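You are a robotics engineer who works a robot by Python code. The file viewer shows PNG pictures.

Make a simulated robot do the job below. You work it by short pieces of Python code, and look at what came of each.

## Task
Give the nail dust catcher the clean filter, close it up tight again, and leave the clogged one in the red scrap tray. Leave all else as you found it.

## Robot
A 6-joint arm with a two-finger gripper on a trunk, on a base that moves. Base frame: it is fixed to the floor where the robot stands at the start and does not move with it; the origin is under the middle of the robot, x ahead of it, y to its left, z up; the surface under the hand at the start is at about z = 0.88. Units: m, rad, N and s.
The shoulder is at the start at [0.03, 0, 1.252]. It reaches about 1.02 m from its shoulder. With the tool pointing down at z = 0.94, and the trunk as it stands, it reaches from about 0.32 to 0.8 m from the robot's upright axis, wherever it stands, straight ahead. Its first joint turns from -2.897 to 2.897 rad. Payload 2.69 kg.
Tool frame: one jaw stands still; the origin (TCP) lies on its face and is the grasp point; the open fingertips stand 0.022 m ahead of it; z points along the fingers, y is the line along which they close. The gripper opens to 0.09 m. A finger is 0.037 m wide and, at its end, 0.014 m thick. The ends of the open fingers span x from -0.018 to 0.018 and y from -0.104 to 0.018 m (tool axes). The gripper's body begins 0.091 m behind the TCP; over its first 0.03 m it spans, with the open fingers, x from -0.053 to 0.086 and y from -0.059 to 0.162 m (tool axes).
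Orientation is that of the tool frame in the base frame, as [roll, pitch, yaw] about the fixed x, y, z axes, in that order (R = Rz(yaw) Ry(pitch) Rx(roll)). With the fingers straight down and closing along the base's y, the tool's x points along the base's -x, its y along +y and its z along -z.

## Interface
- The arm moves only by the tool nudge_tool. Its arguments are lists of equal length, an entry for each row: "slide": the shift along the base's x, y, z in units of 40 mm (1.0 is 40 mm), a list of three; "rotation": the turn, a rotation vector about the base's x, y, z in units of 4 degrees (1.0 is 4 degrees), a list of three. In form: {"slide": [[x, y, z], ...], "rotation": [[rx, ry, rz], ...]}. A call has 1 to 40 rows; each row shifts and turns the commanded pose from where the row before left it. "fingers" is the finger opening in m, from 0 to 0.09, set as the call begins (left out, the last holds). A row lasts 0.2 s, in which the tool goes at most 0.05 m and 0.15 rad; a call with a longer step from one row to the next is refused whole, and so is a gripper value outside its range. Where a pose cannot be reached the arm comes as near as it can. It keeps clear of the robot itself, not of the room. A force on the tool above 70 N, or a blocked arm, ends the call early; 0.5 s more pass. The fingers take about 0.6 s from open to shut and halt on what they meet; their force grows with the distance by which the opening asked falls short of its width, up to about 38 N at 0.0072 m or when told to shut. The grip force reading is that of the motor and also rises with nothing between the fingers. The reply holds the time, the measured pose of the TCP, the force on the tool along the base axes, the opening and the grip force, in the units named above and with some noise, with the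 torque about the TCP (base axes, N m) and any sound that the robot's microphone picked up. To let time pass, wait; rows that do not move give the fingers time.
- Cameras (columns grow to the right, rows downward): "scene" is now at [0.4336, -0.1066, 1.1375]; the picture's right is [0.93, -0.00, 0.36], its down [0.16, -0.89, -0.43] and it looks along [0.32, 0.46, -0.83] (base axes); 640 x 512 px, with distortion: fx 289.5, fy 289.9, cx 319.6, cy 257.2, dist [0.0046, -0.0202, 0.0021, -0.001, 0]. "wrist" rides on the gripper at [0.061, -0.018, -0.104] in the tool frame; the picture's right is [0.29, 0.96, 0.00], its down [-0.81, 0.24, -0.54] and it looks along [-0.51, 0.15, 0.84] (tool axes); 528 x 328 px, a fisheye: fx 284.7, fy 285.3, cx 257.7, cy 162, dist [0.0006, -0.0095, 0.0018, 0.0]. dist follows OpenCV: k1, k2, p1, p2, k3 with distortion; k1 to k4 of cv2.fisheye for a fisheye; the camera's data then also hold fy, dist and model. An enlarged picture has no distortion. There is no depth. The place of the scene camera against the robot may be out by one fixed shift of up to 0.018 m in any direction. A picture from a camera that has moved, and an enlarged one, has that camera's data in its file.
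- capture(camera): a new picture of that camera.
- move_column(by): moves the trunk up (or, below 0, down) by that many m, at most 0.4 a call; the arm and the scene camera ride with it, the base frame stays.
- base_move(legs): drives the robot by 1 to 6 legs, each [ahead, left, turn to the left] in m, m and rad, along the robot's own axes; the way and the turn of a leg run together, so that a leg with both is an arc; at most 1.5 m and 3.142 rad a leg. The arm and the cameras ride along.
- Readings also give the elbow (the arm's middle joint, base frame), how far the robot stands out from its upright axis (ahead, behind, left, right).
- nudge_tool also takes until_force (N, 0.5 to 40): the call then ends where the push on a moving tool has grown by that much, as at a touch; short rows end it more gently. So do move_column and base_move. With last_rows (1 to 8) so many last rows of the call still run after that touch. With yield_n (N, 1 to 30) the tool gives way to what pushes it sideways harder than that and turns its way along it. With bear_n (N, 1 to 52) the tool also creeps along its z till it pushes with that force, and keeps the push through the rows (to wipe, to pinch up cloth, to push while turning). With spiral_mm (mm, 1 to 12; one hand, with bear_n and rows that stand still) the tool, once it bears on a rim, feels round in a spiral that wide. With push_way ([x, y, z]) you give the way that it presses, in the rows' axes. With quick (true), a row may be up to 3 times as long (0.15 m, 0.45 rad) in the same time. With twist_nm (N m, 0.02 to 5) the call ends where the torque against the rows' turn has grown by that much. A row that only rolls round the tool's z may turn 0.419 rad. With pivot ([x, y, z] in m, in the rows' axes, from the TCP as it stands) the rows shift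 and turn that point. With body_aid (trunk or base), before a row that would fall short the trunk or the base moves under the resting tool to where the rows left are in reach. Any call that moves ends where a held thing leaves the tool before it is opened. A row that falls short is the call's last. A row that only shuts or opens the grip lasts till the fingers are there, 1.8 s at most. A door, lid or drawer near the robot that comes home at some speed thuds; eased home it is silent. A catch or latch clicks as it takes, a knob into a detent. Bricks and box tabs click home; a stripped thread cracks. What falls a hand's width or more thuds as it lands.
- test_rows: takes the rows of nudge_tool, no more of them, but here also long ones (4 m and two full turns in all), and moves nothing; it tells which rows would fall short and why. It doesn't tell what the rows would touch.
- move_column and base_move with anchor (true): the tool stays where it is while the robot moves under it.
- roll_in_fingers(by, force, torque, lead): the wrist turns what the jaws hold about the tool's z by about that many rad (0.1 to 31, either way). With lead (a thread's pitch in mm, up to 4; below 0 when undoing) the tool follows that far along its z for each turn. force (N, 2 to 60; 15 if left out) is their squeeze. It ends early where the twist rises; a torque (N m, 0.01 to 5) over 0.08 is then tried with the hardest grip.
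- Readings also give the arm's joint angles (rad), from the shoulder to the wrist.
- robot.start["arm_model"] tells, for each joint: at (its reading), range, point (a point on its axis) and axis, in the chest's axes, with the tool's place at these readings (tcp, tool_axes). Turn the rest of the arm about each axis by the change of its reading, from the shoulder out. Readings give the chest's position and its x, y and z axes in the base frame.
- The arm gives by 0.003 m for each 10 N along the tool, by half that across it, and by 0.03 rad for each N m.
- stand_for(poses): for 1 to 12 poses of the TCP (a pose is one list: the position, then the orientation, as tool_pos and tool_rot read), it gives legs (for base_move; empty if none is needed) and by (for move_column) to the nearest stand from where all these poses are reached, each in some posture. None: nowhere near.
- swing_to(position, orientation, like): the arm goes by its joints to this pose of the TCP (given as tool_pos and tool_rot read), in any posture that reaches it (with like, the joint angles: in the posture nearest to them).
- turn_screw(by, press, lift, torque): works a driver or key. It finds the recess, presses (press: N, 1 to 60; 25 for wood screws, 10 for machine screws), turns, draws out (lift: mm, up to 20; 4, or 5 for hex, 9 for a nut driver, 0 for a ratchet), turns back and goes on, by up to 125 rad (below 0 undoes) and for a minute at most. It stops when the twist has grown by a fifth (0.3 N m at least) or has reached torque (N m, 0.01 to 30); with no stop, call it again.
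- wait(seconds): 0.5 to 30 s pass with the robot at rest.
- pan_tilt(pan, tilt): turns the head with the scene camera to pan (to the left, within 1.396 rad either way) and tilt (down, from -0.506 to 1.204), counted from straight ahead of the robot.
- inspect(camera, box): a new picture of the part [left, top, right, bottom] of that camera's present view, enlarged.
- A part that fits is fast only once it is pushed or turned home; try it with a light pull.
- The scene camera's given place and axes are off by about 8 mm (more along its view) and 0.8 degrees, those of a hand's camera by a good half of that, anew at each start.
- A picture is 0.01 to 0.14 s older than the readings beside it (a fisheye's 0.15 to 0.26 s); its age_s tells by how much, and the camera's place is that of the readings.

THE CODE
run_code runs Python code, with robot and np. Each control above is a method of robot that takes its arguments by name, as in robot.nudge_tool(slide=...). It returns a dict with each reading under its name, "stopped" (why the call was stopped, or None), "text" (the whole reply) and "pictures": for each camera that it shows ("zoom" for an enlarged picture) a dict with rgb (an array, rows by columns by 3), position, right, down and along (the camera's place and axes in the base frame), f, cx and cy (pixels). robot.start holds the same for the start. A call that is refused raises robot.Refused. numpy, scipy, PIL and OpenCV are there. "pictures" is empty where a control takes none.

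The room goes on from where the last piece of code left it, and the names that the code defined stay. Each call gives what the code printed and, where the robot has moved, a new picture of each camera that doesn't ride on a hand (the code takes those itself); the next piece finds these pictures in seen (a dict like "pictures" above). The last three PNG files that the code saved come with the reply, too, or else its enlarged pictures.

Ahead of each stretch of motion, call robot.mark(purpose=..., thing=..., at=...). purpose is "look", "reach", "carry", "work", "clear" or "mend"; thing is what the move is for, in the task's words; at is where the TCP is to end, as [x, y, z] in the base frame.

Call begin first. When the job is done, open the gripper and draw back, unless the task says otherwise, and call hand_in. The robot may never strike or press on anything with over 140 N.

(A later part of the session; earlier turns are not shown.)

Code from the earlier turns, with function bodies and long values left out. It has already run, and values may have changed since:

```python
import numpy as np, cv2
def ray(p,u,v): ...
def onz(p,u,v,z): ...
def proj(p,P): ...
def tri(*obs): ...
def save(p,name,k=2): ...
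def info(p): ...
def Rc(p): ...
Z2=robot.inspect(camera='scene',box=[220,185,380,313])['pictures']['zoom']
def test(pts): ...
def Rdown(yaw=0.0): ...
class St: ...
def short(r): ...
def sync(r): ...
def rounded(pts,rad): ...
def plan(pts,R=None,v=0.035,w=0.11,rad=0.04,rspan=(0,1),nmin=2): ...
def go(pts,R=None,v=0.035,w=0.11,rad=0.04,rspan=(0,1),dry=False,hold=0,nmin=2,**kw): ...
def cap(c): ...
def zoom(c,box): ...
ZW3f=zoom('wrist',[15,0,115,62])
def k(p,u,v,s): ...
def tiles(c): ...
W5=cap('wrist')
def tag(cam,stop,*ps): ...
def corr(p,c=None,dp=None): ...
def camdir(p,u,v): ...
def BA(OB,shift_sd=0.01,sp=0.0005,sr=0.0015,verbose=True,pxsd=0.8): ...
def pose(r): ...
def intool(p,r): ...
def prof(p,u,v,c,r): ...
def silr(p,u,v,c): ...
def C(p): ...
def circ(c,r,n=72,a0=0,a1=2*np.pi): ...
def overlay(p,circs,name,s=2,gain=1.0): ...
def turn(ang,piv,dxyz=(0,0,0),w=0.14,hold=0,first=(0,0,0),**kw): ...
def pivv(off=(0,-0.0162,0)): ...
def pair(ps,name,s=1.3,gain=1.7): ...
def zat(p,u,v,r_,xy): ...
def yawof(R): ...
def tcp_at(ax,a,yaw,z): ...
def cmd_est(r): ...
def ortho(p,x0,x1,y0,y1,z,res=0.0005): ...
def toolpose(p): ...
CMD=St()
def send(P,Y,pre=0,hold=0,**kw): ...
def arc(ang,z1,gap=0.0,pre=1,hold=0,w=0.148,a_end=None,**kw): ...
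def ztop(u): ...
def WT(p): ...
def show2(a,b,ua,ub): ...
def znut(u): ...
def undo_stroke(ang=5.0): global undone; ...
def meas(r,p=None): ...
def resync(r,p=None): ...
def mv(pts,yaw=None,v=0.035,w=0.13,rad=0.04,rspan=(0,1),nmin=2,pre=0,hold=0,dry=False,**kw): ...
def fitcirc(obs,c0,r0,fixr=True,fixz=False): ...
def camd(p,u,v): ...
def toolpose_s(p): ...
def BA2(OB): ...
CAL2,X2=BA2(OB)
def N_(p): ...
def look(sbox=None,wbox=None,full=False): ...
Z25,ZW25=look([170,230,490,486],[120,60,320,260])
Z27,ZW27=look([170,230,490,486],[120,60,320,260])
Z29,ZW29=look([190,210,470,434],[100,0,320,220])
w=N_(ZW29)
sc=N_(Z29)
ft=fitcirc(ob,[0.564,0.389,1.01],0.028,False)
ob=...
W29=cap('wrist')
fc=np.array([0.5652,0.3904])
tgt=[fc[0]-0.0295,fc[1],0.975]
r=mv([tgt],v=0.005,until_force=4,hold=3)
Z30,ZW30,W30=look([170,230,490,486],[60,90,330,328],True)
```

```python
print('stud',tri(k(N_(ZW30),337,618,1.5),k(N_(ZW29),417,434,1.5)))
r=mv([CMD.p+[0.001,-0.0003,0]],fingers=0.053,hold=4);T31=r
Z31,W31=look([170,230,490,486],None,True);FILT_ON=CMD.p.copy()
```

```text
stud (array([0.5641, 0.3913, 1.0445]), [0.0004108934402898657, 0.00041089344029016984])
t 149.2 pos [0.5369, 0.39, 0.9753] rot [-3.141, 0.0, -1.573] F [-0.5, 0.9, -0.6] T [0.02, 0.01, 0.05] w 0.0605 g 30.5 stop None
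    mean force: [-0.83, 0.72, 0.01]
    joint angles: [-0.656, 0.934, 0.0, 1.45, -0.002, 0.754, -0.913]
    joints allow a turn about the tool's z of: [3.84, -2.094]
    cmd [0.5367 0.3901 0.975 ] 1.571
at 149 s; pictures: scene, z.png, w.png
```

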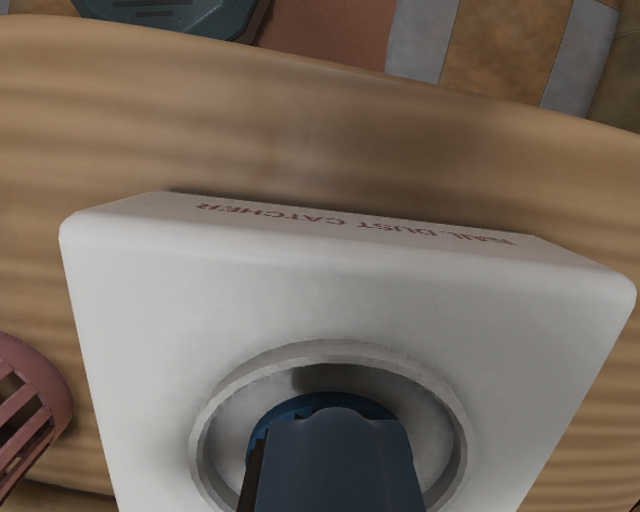

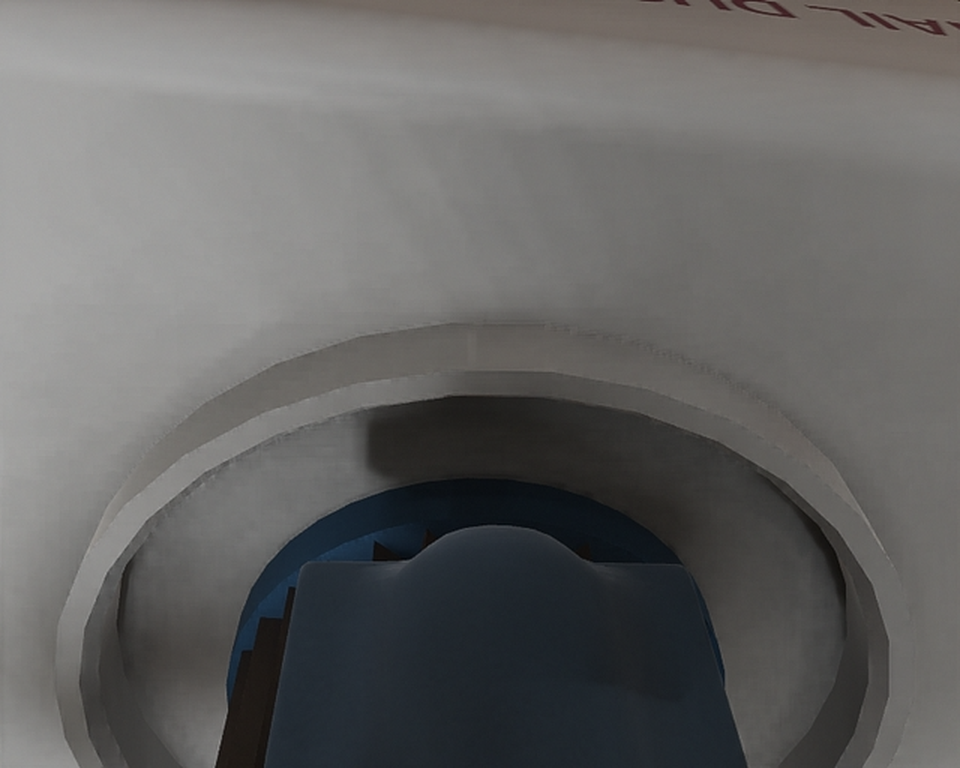

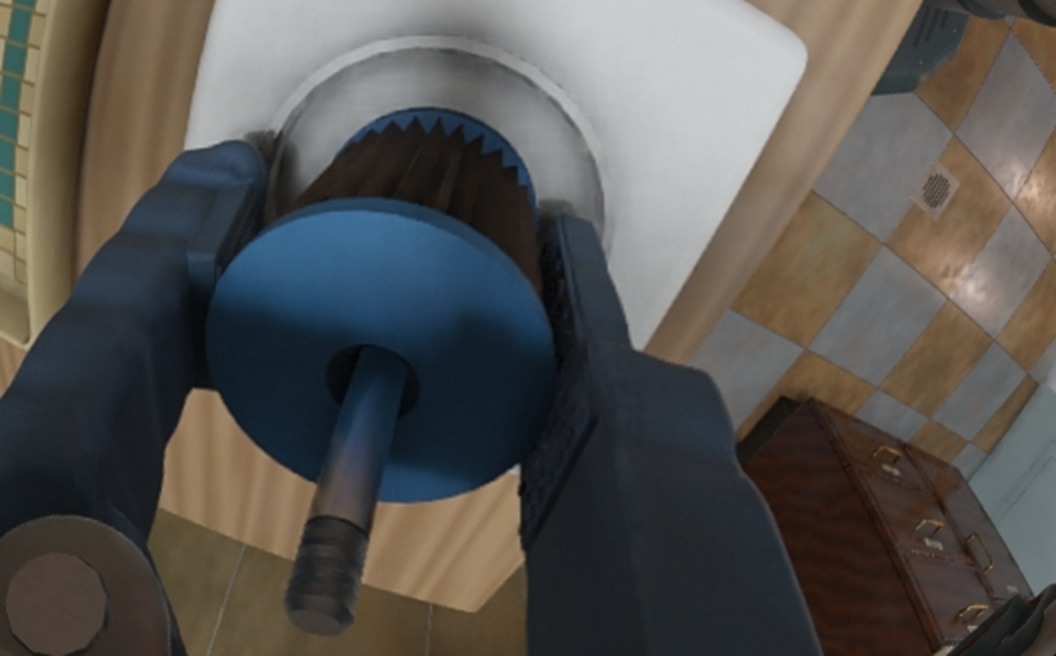

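```python
robot.mark(purpose='carry',thing='clogged filter',at=[0.538,0.02,0.921])
r=mv([CMD.p+[0,0,0.012]],v=0.005,until_force=6)
if not r['stopped']:
    r=mv([FILT_ON+[0,0,0.15],[0.538,0.02,1.10],[0.538,0.02,0.945]],rad=[0.03,0.10],hold=3);T32=r
Z32,W32=look([170,230,490,486],None,True)
```

```text
t 150.3 pos [0.5384, 0.3909, 0.9867] rot [-3.141, -0.002, -1.569] F [-2.0, 1.4, -1.7] T [0.02, 0.04, 0.07] w 0.0605 g 31.2 stop None
    joint angles: [-0.654, 0.915, 0.0, 1.454, -0.002, 0.771, -0.916]
    joints allow a turn about the tool's z of: [3.84, -2.094]
    cmd [0.5367 0.3901 0.987 ] 1.571
t 155.6 pos [0.5382, 0.0191, 0.9447] rot [-3.141, 0.001, -1.572] F [-0.5, 0.0, -0.3] T [-0.01, -0.01, 0.04] w 0.0605 g 30.5 stop None
    mean force: [0.07, -0.03, -0.48]
    joint angles: [-0.037, 0.787, 0.0, 1.934, 0.003, 0.415, -1.536]
    joints allow a turn about the tool's z of: [4.538, -1.396]
    cmd [0.538 0.02  0.945] 1.571
at 156 s; pictures: scene, z.png, w.png
```

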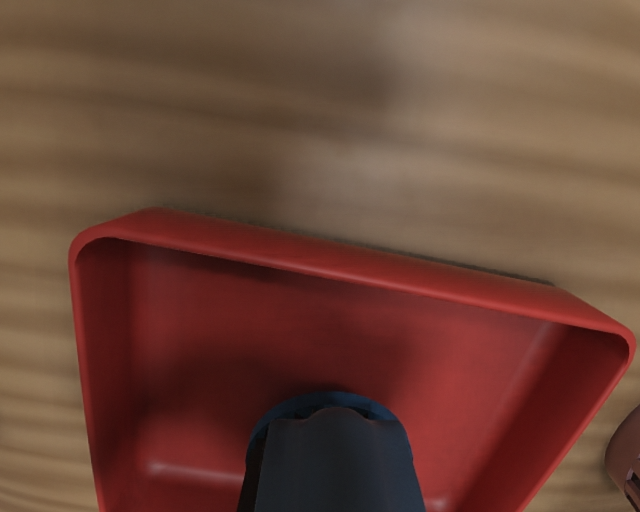

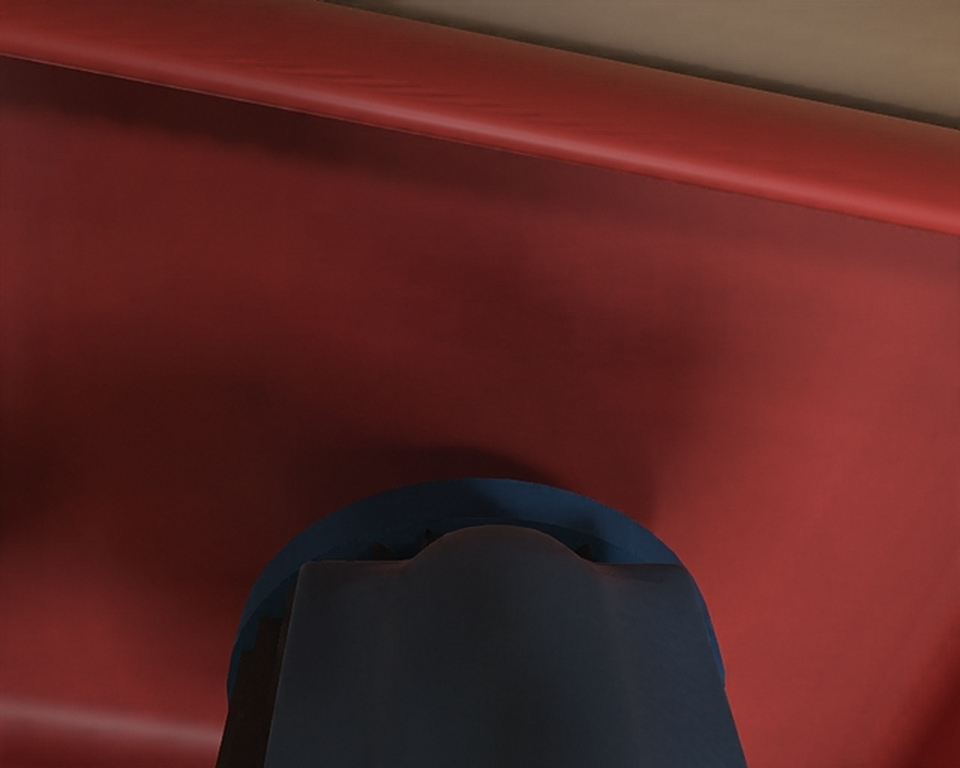

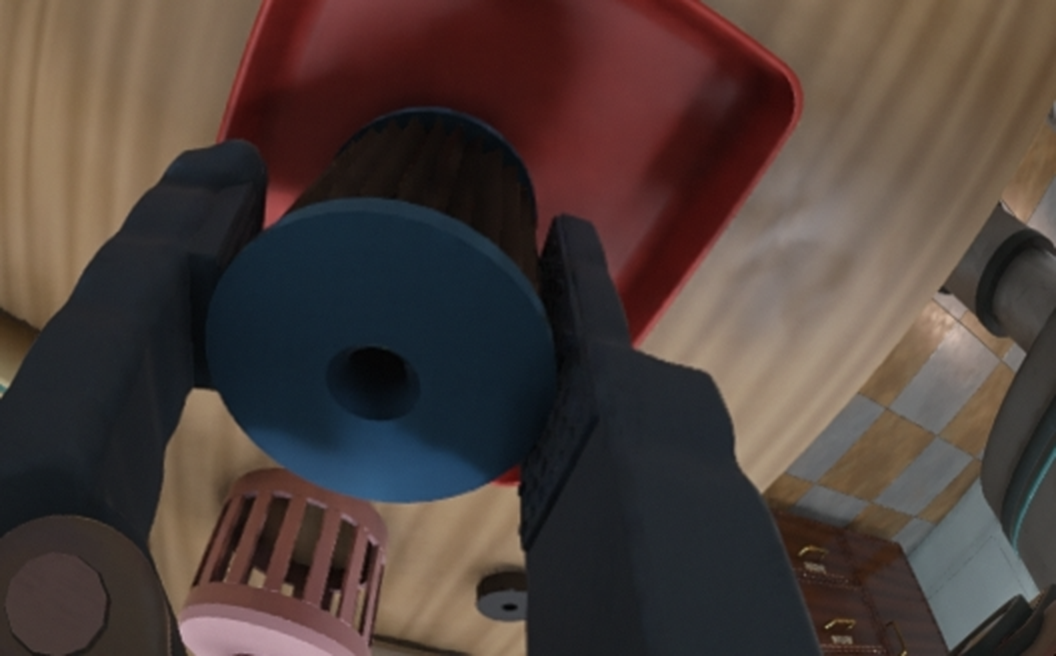

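```python
r=mv([[0.538,0.02,0.912]],v=0.003,until_force=2.5);T33=r
assert r['stopped'] and CMD.p[2]<0.926
robot.mark(purpose='clear',thing='clogged filter',at=[0.534,0.02,0.99])
r=mv([CMD.p+[-0.004,0,0.002],[CMD.p[0]-0.005,0.02,0.99]],v=0.025,rad=0.003,fingers=0.078,pre=3)
robot.mark(purpose='reach',thing='clean filter',at=[0.501,-0.2074,0.923])
r=mv([[0.53,0.015,1.025],[0.495,-0.2074,1.02]],rad=0.03,hold=3);T34=r
Z34,ZW34=look([190,230,470,454],[100,0,320,220])
```

```text
t 158.3 pos [0.5397, 0.02, 0.9231] rot [-3.139, 0.001, -1.57] F [-0.3, 0.4, 0.6] T [-0.03, -0.02, 0.02] w 0.0605 g 30.4 stop stopped in row 11: the force on the tool changed by as much as was asked; the commanded pose now lies on the row's line, as far along as the tool got
    joint angles: [-0.04, 0.834, 0.0, 1.92, 0.005, 0.38, -1.534]
    joints allow a turn about the tool's z of: [4.538, -1.396]
    stopped in row 11: the force on the tool changed by as much as was asked; the commanded pose now lies on the row's line, as far along as the tool got
    cmd [0.538 0.02  0.912] 1.571
    resync [0.5398 0.0202 0.9231] 1.5715900609308264
t 160.4 pos [0.5356, 0.0217, 0.9899] rot [-3.139, 0.001, -1.57] F [-0.3, 0.8, 0.3] T [0.0, -0.03, 0.01] w 0.0776 g 0.0 stop None
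    joint angles: [-0.042, 0.688, 0.0, 1.955, 0.003, 0.494, -1.532]
    joints allow a turn about the tool's z of: [4.538, -1.396]
    cmd [0.5348 0.02   0.99  ] 1.572
t 163.6 pos [0.4963, -0.2079, 1.0217] rot [-3.141, 0.003, -1.57] F [0.3, 0.5, 0.6] T [0.0, 0.01, 0.03] w 0.0776 g 0.1 stop None
    mean force: [-0.01, -0.08, 0.11]
    joint angles: [0.421, 0.632, 0.0, 1.943, 0.007, 0.562, -1.997]
    joints allow a turn about the tool's z of: [4.887, -0.873]
    cmd [ 0.495  -0.2074  1.02  ] 1.572
at 164 s; pictures: scene, z.png, zw.png
```

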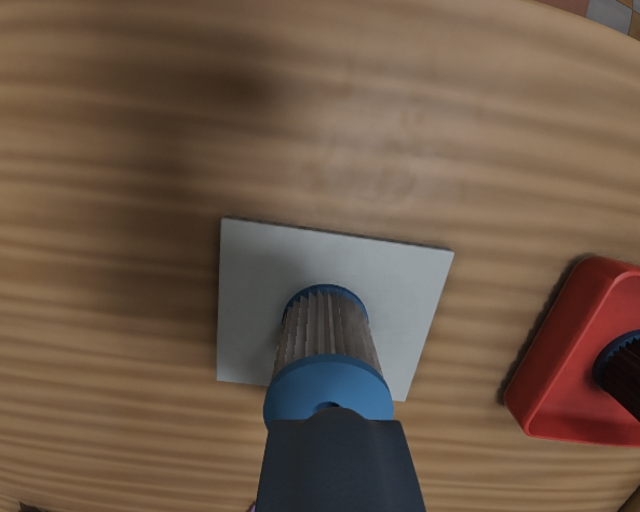

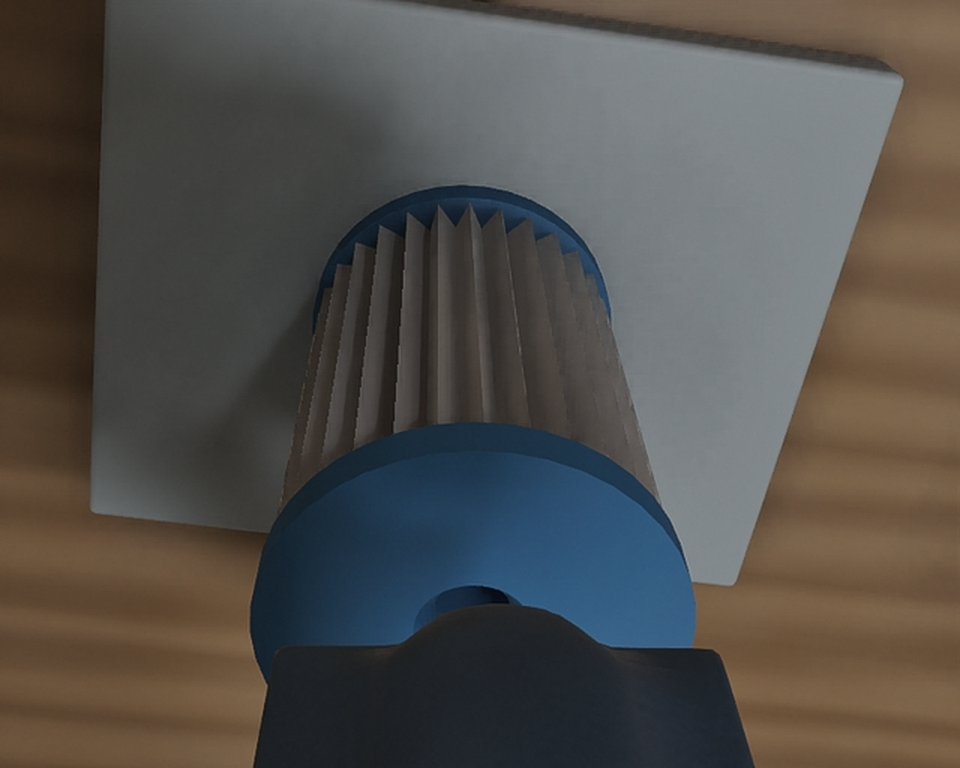

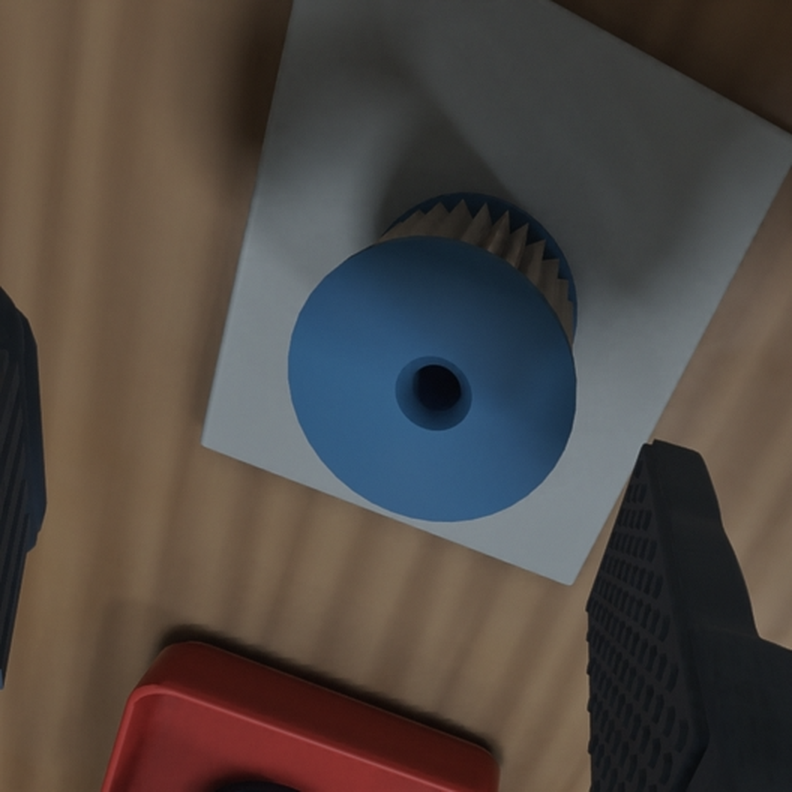

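```python
w=N_(ZW34);sc=N_(Z34)
ob=[k(w,*uv,1.5) for uv in [(288,370),(576,392),(442,521),(430,236)]]+[k(sc,*uv,1.5) for uv in [(250,610),(696,615),(472,450)]]
ft=fitcirc(ob,[0.529,-0.207,0.955],0.0279,False);print(ft)
print(onz(*k(w,433,393,1.5),ft[0][2]))
ob=[k(w,*uv,1.5) for uv in [(465,192),(405,213),(550,234),(577,300)]]+[k(sc,*uv,1.5) for uv in [(465,184),(360,222),(570,226),(611,315),(313,325)]]
print('bottom',fitcirc(ob,[0.529,-0.207,0.885],0.0279,True))
c=ft[0]
assert ft[1]<0.001 and abs(c[2]-0.955)<0.006
tgt=[c[0]-0.0293,c[1]-0.0002,c[2]-0.031]
r=mv([[c[0]-0.033,c[1],0.98],[c[0]-0.032,c[1],c[2]-0.018],tgt],v=0.02,rad=0.01,hold=2);T35=r
Z35,W35=look([170,230,490,486],None,True)
r=mv([CMD.p+[0.001,0,0]],fingers=0.054,hold=4);T36=r
Z36,W36=look([170,230,490,486],None,True);pair([W31,W35,W36],'a.png',1.2,1.2)
```

```text
(array([ 0.5294, -0.2071,  0.9592,  0.0278]), np.float64(0.00031293686957243466))
[ 0.5295 -0.2068  0.9592]
bottom (array([ 0.5289, -0.2069,  0.8905,  0.0279]), np.float64(0.0008549178269133227))
t 165.6 pos [0.5002, -0.2056, 0.9289] rot [-3.141, 0.003, -1.57] F [-0.3, 0.2, -0.7] T [-0.01, -0.01, -0.02] w 0.0776 g 0.1 stop None
    mean force: [-0.01, -0.32, 0.21]
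    joint angles: [0.414, 0.826, 0.0, 1.911, 0.009, 0.4, -1.993]
    joints allow a turn about the tool's z of: [4.887, -1.047]
    cmd [ 0.5001 -0.2073  0.9282] 1.572
t 167.4 pos [0.4995, -0.2057, 0.9283] rot [3.14, 0.003, -1.57] F [-0.5, 1.0, 2.6] T [0.0, -0.01, 0.02] w 0.0599 g 33.3 stop None
    mean force: [-0.2, 0.51, 1.14]
    joint angles: [0.417, 0.826, 0.0, 1.908, 0.01, 0.407, -1.997]
    joints allow a turn about the tool's z of: [4.887, -1.047]
    cmd [ 0.5011 -0.2073  0.9282] 1.572
at 167 s; pictures: scene, z.png, w.png, a.png
```

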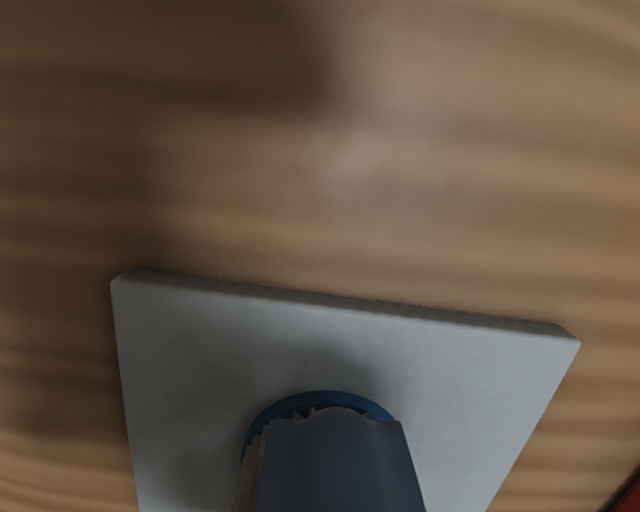

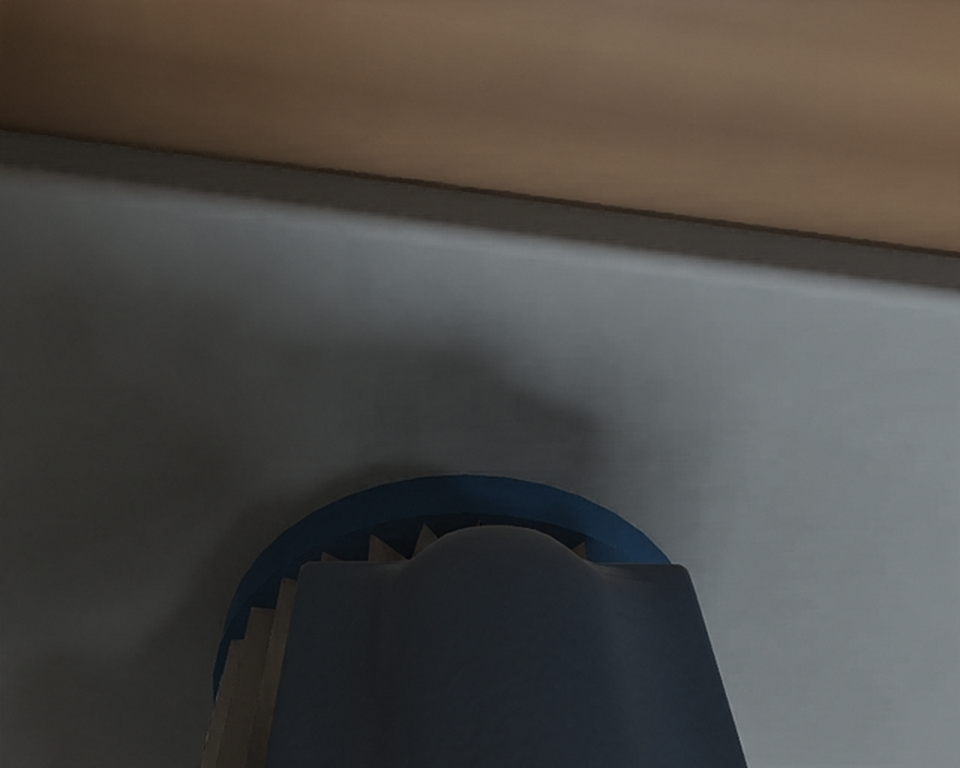

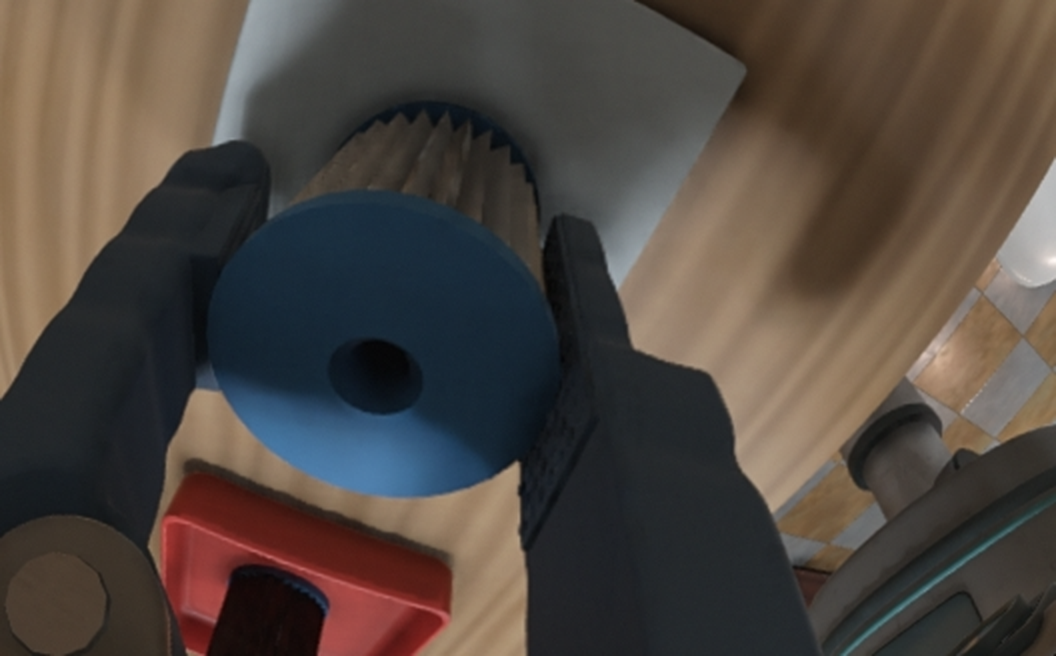

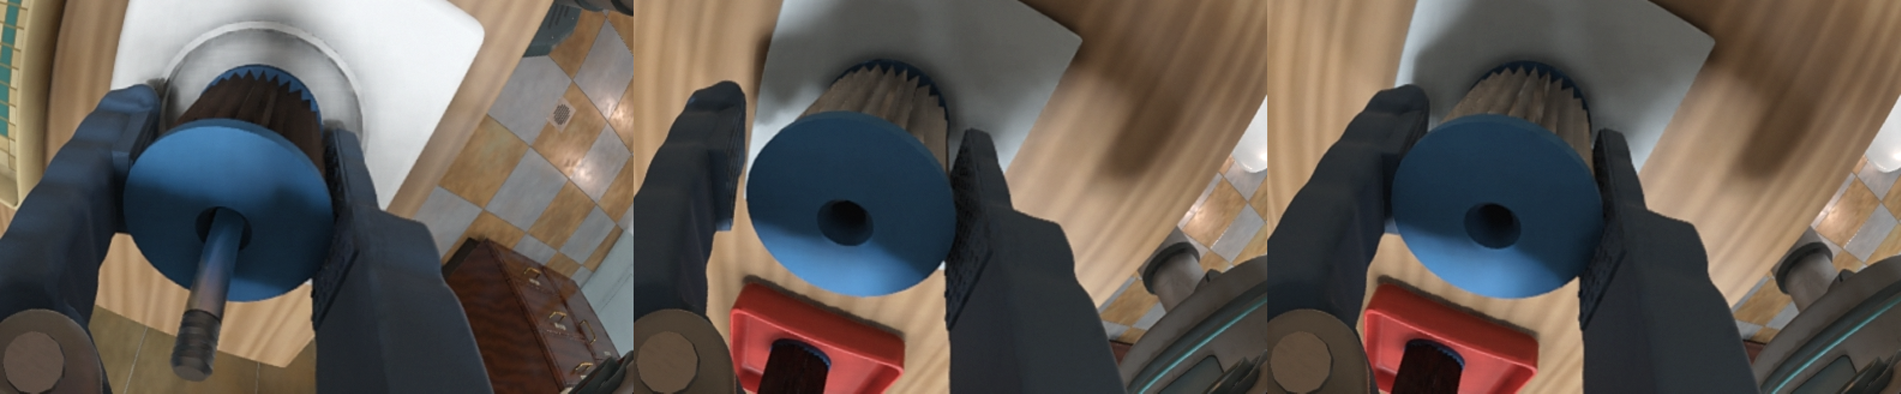

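```python
robot.mark(purpose='carry',thing='clean filter',at=[0.537,0.391,0.975])
r=mv([[CMD.p[0],CMD.p[1],1.06],[0.525,0.2,1.115],[0.537,0.391,1.115],[0.537,0.391,1.096]],rad=[0.08,0.1,0.018],hold=3);T37=r
Z37,ZW37=look([200,230,470,446],[90,0,310,220])
```

```text
t 173.5 pos [0.5344, 0.3918, 1.0965] rot [3.14, 0.003, -1.57] F [-0.3, -0.3, -0.5] T [0.02, -0.04, 0.0] w 0.0599 g 32.6 stop None
    mean force: [-0.19, 0.06, -0.5]
    joint angles: [-0.66, 0.749, 0.0, 1.44, 0.003, 0.946, -0.913]
    joints allow a turn about the tool's z of: [3.84, -2.094]
    cmd [0.537 0.391 1.096] 1.572
at 173 s; pictures: scene, z.png, zw.png
```

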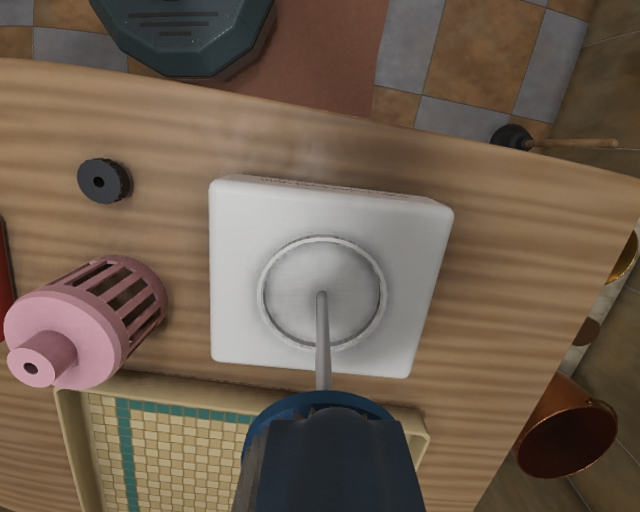

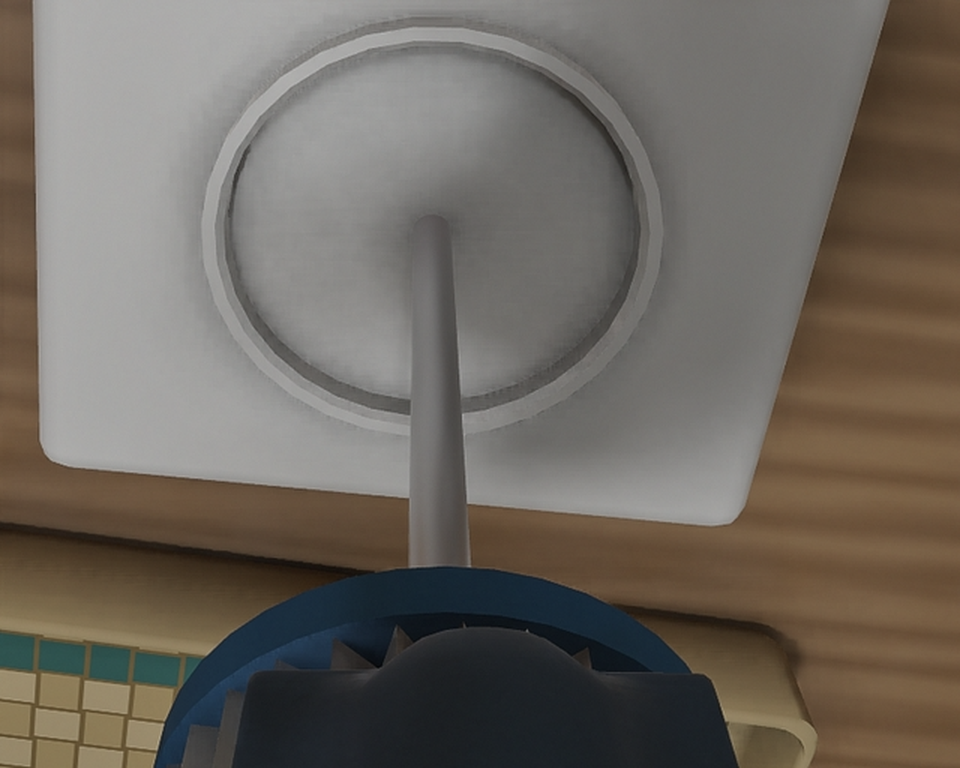

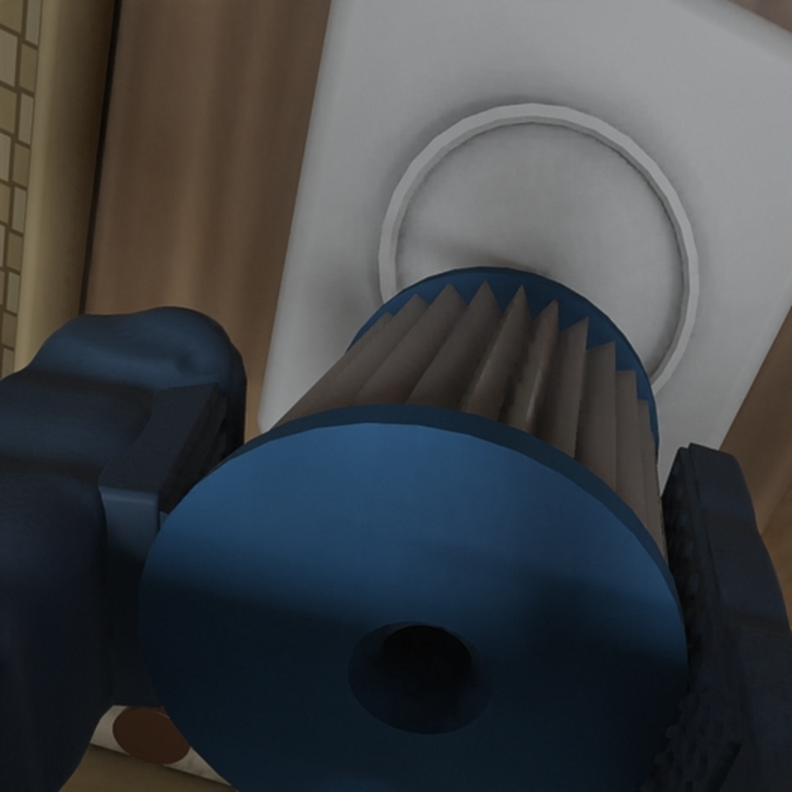

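```python
w=N_(ZW37);sc=N_(Z37)
obw=[k(w,*uv,1.5) for uv in [(535,103),(379,260),(699,290),(425,147),(650,160),(668,385)]];obs_=[k(sc,*uv,1.5) for uv in [(430,27),(202,230),(663,235),(370,431),(520,418),(280,73),(585,76)]]
print('rim outer',fitcirc(obw+obs_,[0.564,0.39,0.943],0.047,False))
rim=fitcirc(obw+obs_,[0.564,0.39,0.943],0.047,False)[0]
print(fitcirc(obw,[0.564,0.39,0.943],0.047,False,True),fitcirc(obs_,[0.564,0.39,0.943],0.047,False,True))
ob=[k(w,*uv,1.5) for uv in [(490,266),(400,290),(349,345),(590,305),(640,370),(659,440)]]+[k(sc,*uv,1.5) for uv in [(440,566),(300,594),(200,660),(160,750),(600,604),(690,671)]]
fb=fitcirc(ob,[0.564,0.39,1.058],0.0279,True);print('filter bottom',fb)
ob=[k(w,*uv,1.5) for uv in [(138,620),(380,422),(688,660),(240,790),(560,475),(200,485)]]
print('filter top',fitcirc(ob,[0.564,0.39,1.127],0.0279,True),onz(*k(w,420,677,1.5),1.127))
print('stud',silr(*k(sc,409,560,1.5),rim),silr(*k(sc,470,560,1.5),rim),silr(*k(sc,411,260,1.5),rim),silr(*k(sc,454,260,1.5),rim),prof(*k(sc,432,214,1.5),rim,0.004))
print(meas(T37,ZW37),toolpose(ZW37)[1].apply([0,0,1]),toolpose_s(Z37)[1].apply([0,0,1]))
```

```text
rim outer (array([0.5655, 0.3891, 0.944 , 0.0467]), np.float64(0.0005434335490559494))
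(array([0.5655, 0.3893, 0.943 , 0.0469]), np.float64(0.00040544428868709986)) (array([0.5661, 0.3892, 0.943 , 0.0469]), np.float64(0.0005132975508611859))
filter bottom (array([0.5642, 0.3892, 1.0566, 0.0279]), np.float64(0.0005965557522532965))
filter top (array([0.564 , 0.3898, 1.1246, 0.0279]), np.float64(0.00012109699406472399)) [0.564  0.3875 1.127 ]
stud (np.float64(-0.003500733351957305), np.float64(1.0262785619714447)) (np.float64(0.004249089037617605), np.float64(1.0265025549122686)) (np.float64(-0.003948304988291016), np.float64(0.9495704214338179)) (np.float64(0.0045281586265464085), np.float64(0.949959295242397)) 0.9373484284441945
(array([0.5353, 0.3916, 1.0963]), np.float64(1.5715974315474353)) [-0.0006  0.0028 -1.    ] [ 0.0004  0.0042 -1.    ]
at 173 s; pictures: none, as the robot has not moved
```

```python
xy=CMD.p[:2]+[0.0014,-0.0004]
robot.mark(purpose='carry',thing='clean filter',at=[xy[0],xy[1],0.975])
r=mv([[*xy,1.090],[*xy,1.06]],v=0.004,rad=0.003,until_force=4);T38=r
if not r['stopped']:
    r=mv([[*xy,0.968]],v=0.005,until_force=4);T38=r
Z38,W38=look([170,230,490,486],None,True)
```

```text
t 176.2 pos [0.5384, 0.3905, 1.061] rot [3.139, 0.004, -1.572] F [-0.6, 1.3, -0.7] T [0.02, -0.01, 0.01] w 0.0599 g 32.9 stop None
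    joint angles: [-0.654, 0.801, 0.0, 1.447, 0.005, 0.888, -0.92]
    joints allow a turn about the tool's z of: [3.84, -2.094]
    cmd [0.5384 0.3906 1.06  ] 1.572
t 180.8 pos [0.5382, 0.3913, 0.9759] rot [3.14, 0.004, -1.572] F [-0.4, 0.1, 0.4] T [0.02, 0.03, 0.03] w 0.0599 g 33.2 stop stopped in row 20: the force on the tool changed by as much as was asked; the commanded pose now lies on the row's line, as far along as the tool got
    joint angles: [-0.656, 0.934, 0.0, 1.449, 0.003, 0.752, -0.918]
    joints allow a turn about the tool's z of: [3.84, -2.094]
    stopped in row 20: the force on the tool changed by as much as was asked; the commanded pose now lies on the row's line, as far along as the tool got
    cmd [0.5384 0.3906 0.968 ] 1.572
    resync [0.5381 0.3911 0.9746] 1.5695990241925506
at 181 s; pictures: scene, z.png, w.png
```

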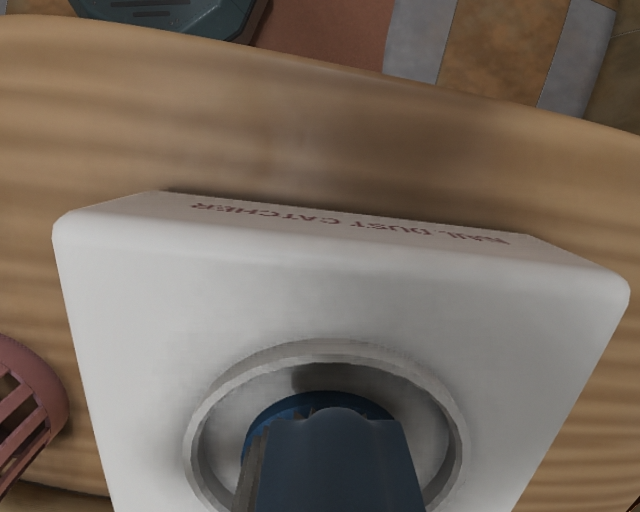

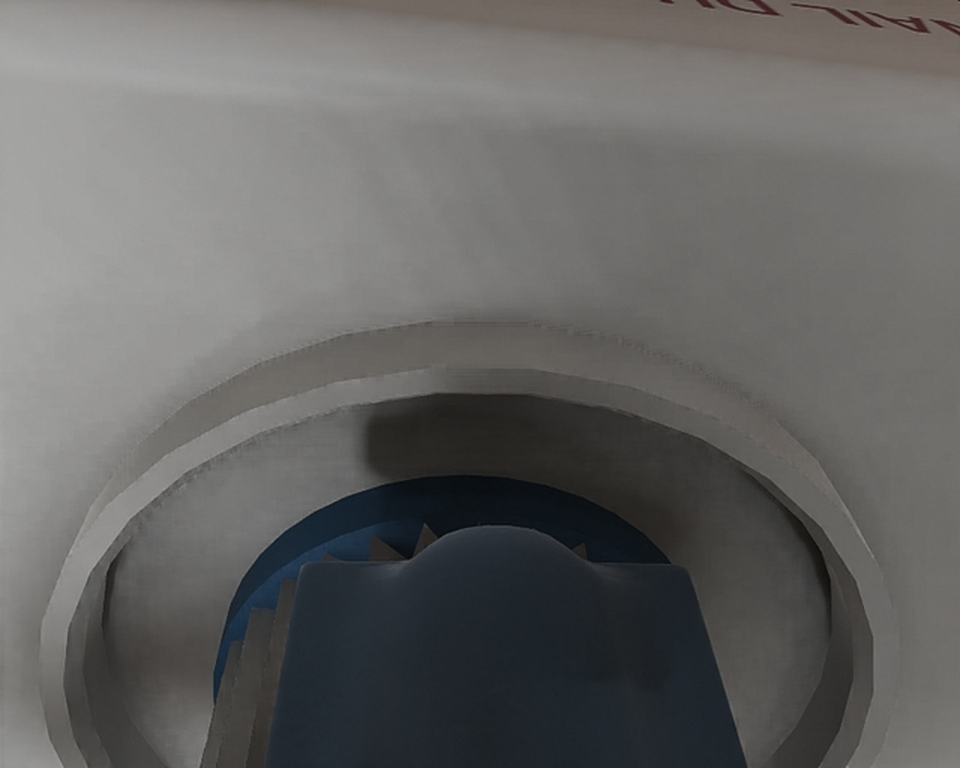

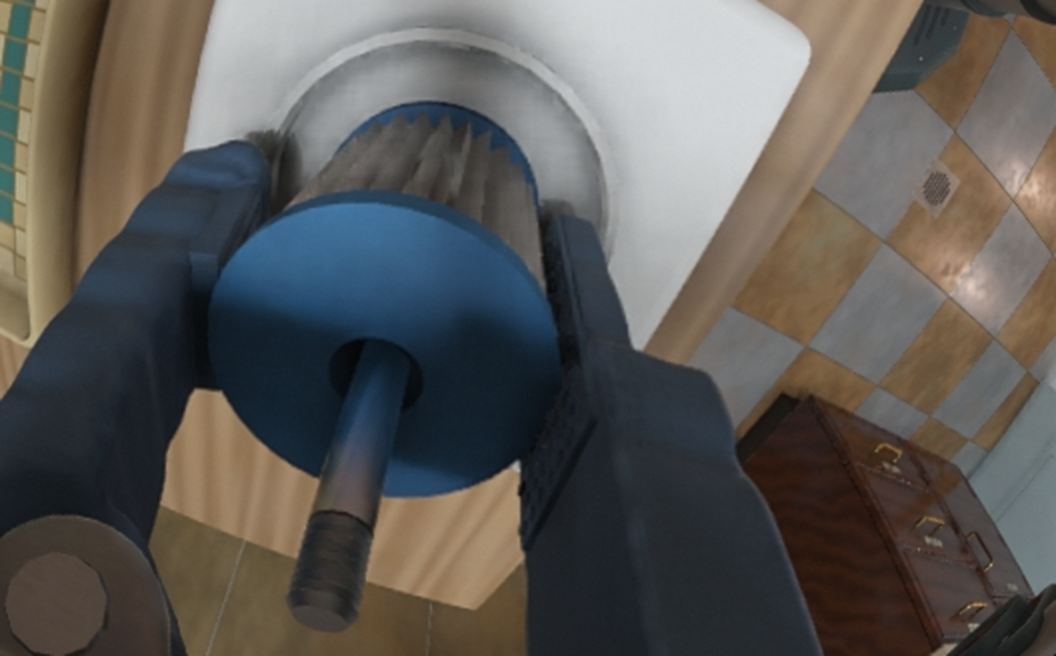

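```python
robot.mark(purpose='clear',thing='clean filter',at=[0.534,0.391,1.06])
r=mv([CMD.p+[-0.004,0,0.002],[CMD.p[0]-0.004,CMD.p[1],1.05]],np.pi/2,v=0.03,rad=0.003,fingers=0.076,pre=3)
robot.mark(purpose='reach',thing='cover of the nail dust catcher',at=[0.578,0.2,0.984])
r=mv([[0.536,0.385,1.095],[0.572,0.22,1.06],[0.573,0.2003,1.035]],rad=[0.025,0.03],fingers=0.046,hold=3);T39=r
Z39,ZW39=look([190,250,450,458],[150,20,310,180])
```

```text
t 183.1 pos [0.5338, 0.3904, 1.0517] rot [3.139, 0.004, -1.572] F [-0.1, 0.7, 0.1] T [-0.02, 0.02, 0.01] w 0.0762 g 0.0 stop None
    joint angles: [-0.66, 0.808, 0.0, 1.461, 0.003, 0.867, -0.913]
    joints allow a turn about the tool's z of: [3.84, -2.094]
    cmd [0.5341 0.3911 1.05  ] 1.571
t 185.6 pos [0.573, 0.1982, 1.0368] rot [3.139, 0.002, -1.572] F [0.2, -0.1, 0.5] T [-0.02, 0.01, -0.01] w 0.0462 g 0.0 stop None
    mean force: [0.19, -0.33, -0.05]
    joint angles: [-0.351, 0.717, 0.0, 1.702, 0.003, 0.721, -1.222]
    joints allow a turn about the tool's z of: [4.189, -1.745]
    cmd [0.573  0.2003 1.035 ] 1.571
at 186 s; pictures: scene, z.png, zw.png
```

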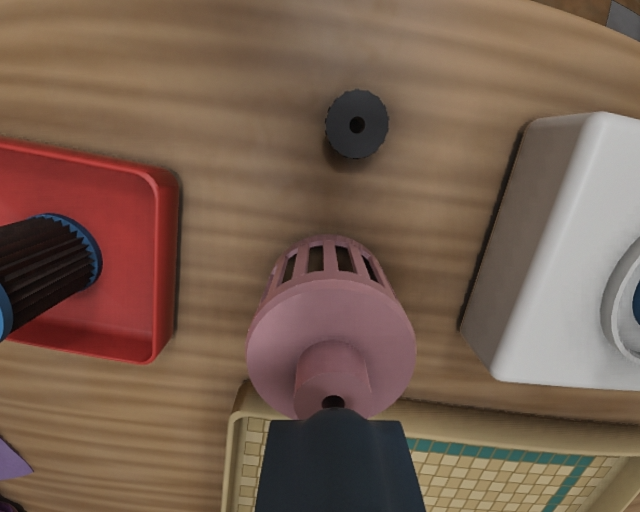

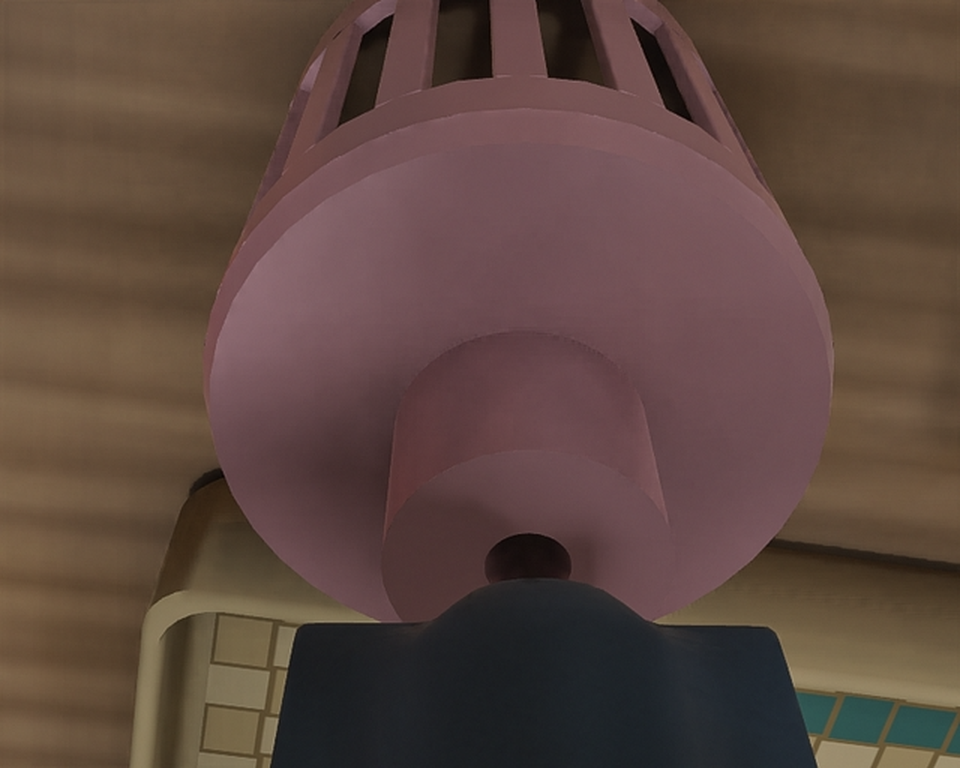

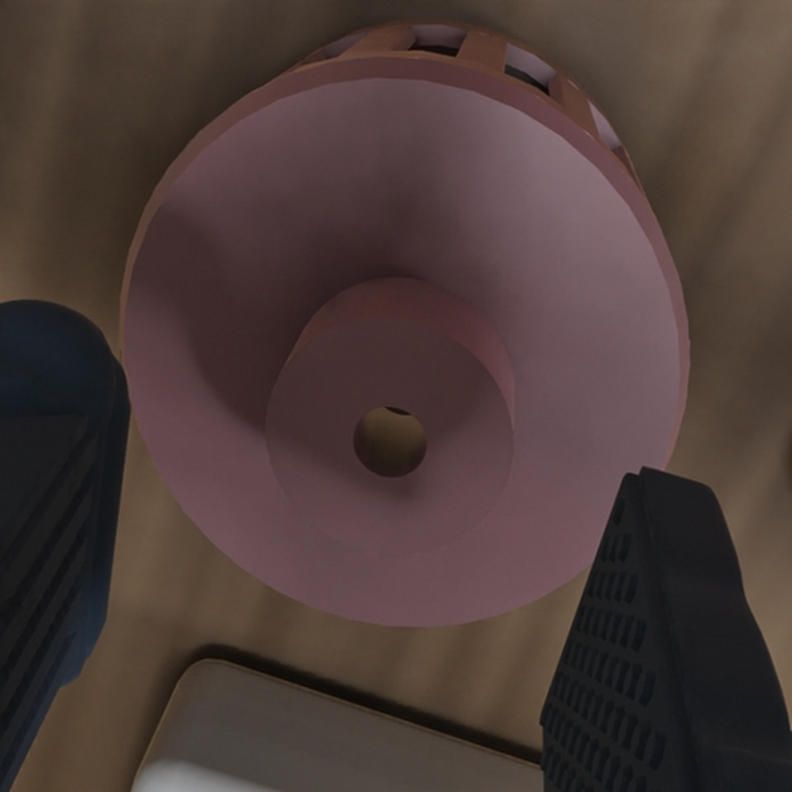

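```python
nk,e=tri(k(N_(ZW39),390,442,1.5),k(N_(Z39),528,567,1.5));print(nk,e)
assert max(e)<0.0008
tgt=[nk[0]-0.0170,nk[1]-0.0003,nk[2]+0.0045]
r=mv([[nk[0]-0.020,tgt[1],tgt[2]+0.01],tgt],v=0.015,rad=0.008)
r=mv([CMD.p+[0.001,0,0]],fingers=0.023,hold=4);T40=r
Z40,ZW40=look([170,230,490,486],[120,60,320,260])
assert abs(r['width']-0.0295)<0.003
robot.mark(purpose='carry',thing='cover of the nail dust catcher',at=[0.549,0.39,1.04])
r=mv([[CMD.p[0],CMD.p[1],1.178],[0.549,0.391,1.178],[0.549,0.391,1.13]],rad=[0.06,0.02],hold=3);T41=r
Z41,ZW41=look([190,170,470,394],[120,60,320,260]);pair([ZW27,ZW41],'zw.png',1.5,1.4)
```

```text
[0.5961 0.2022 0.9788] [4.252053941830602e-05, 4.252053941816245e-05]
t 187.2 pos [0.5787, 0.2011, 0.9842] rot [3.137, 0.002, -1.572] F [-0.3, -0.2, -0.7] T [0.01, -0.04, 0.02] w 0.0462 g 0.0 stop None
    joint angles: [-0.349, 0.819, 0.0, 1.676, 0.003, 0.646, -1.223]
    joints allow a turn about the tool's z of: [4.189, -1.745]
    cmd [0.5791 0.2019 0.9833] 1.571
t 188.7 pos [0.5798, 0.2003, 0.9853] rot [3.142, 0.0, -1.568] F [-0.5, -0.1, 1.2] T [0.01, 0.12, 0.03] w 0.0292 g 37.6 stop None
    mean force: [-0.1, 0.29, 1.16]
    joint angles: [-0.351, 0.819, 0.0, 1.674, 0.0, 0.646, -1.22]
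    joints allow a turn about the tool's z of: [4.189, -1.745]
    cmd [0.5801 0.2019 0.9833] 1.571
t 192.2 pos [0.5477, 0.3918, 1.13] rot [-3.14, 0.0, -1.568] F [0.9, 0.2, -1.2] T [0.01, 0.0, -0.04] w 0.0292 g 37.6 stop None
    mean force: [-0.23, 0.07, -1.02]
    joint angles: [-0.648, 0.735, 0.0, 1.367, -0.002, 1.035, -0.922]
    joints allow a turn about the tool's z of: [3.84, -2.094]
    cmd [0.549 0.391 1.13 ] 1.571
at 192 s; pictures: scene, z.png, zw.png
```

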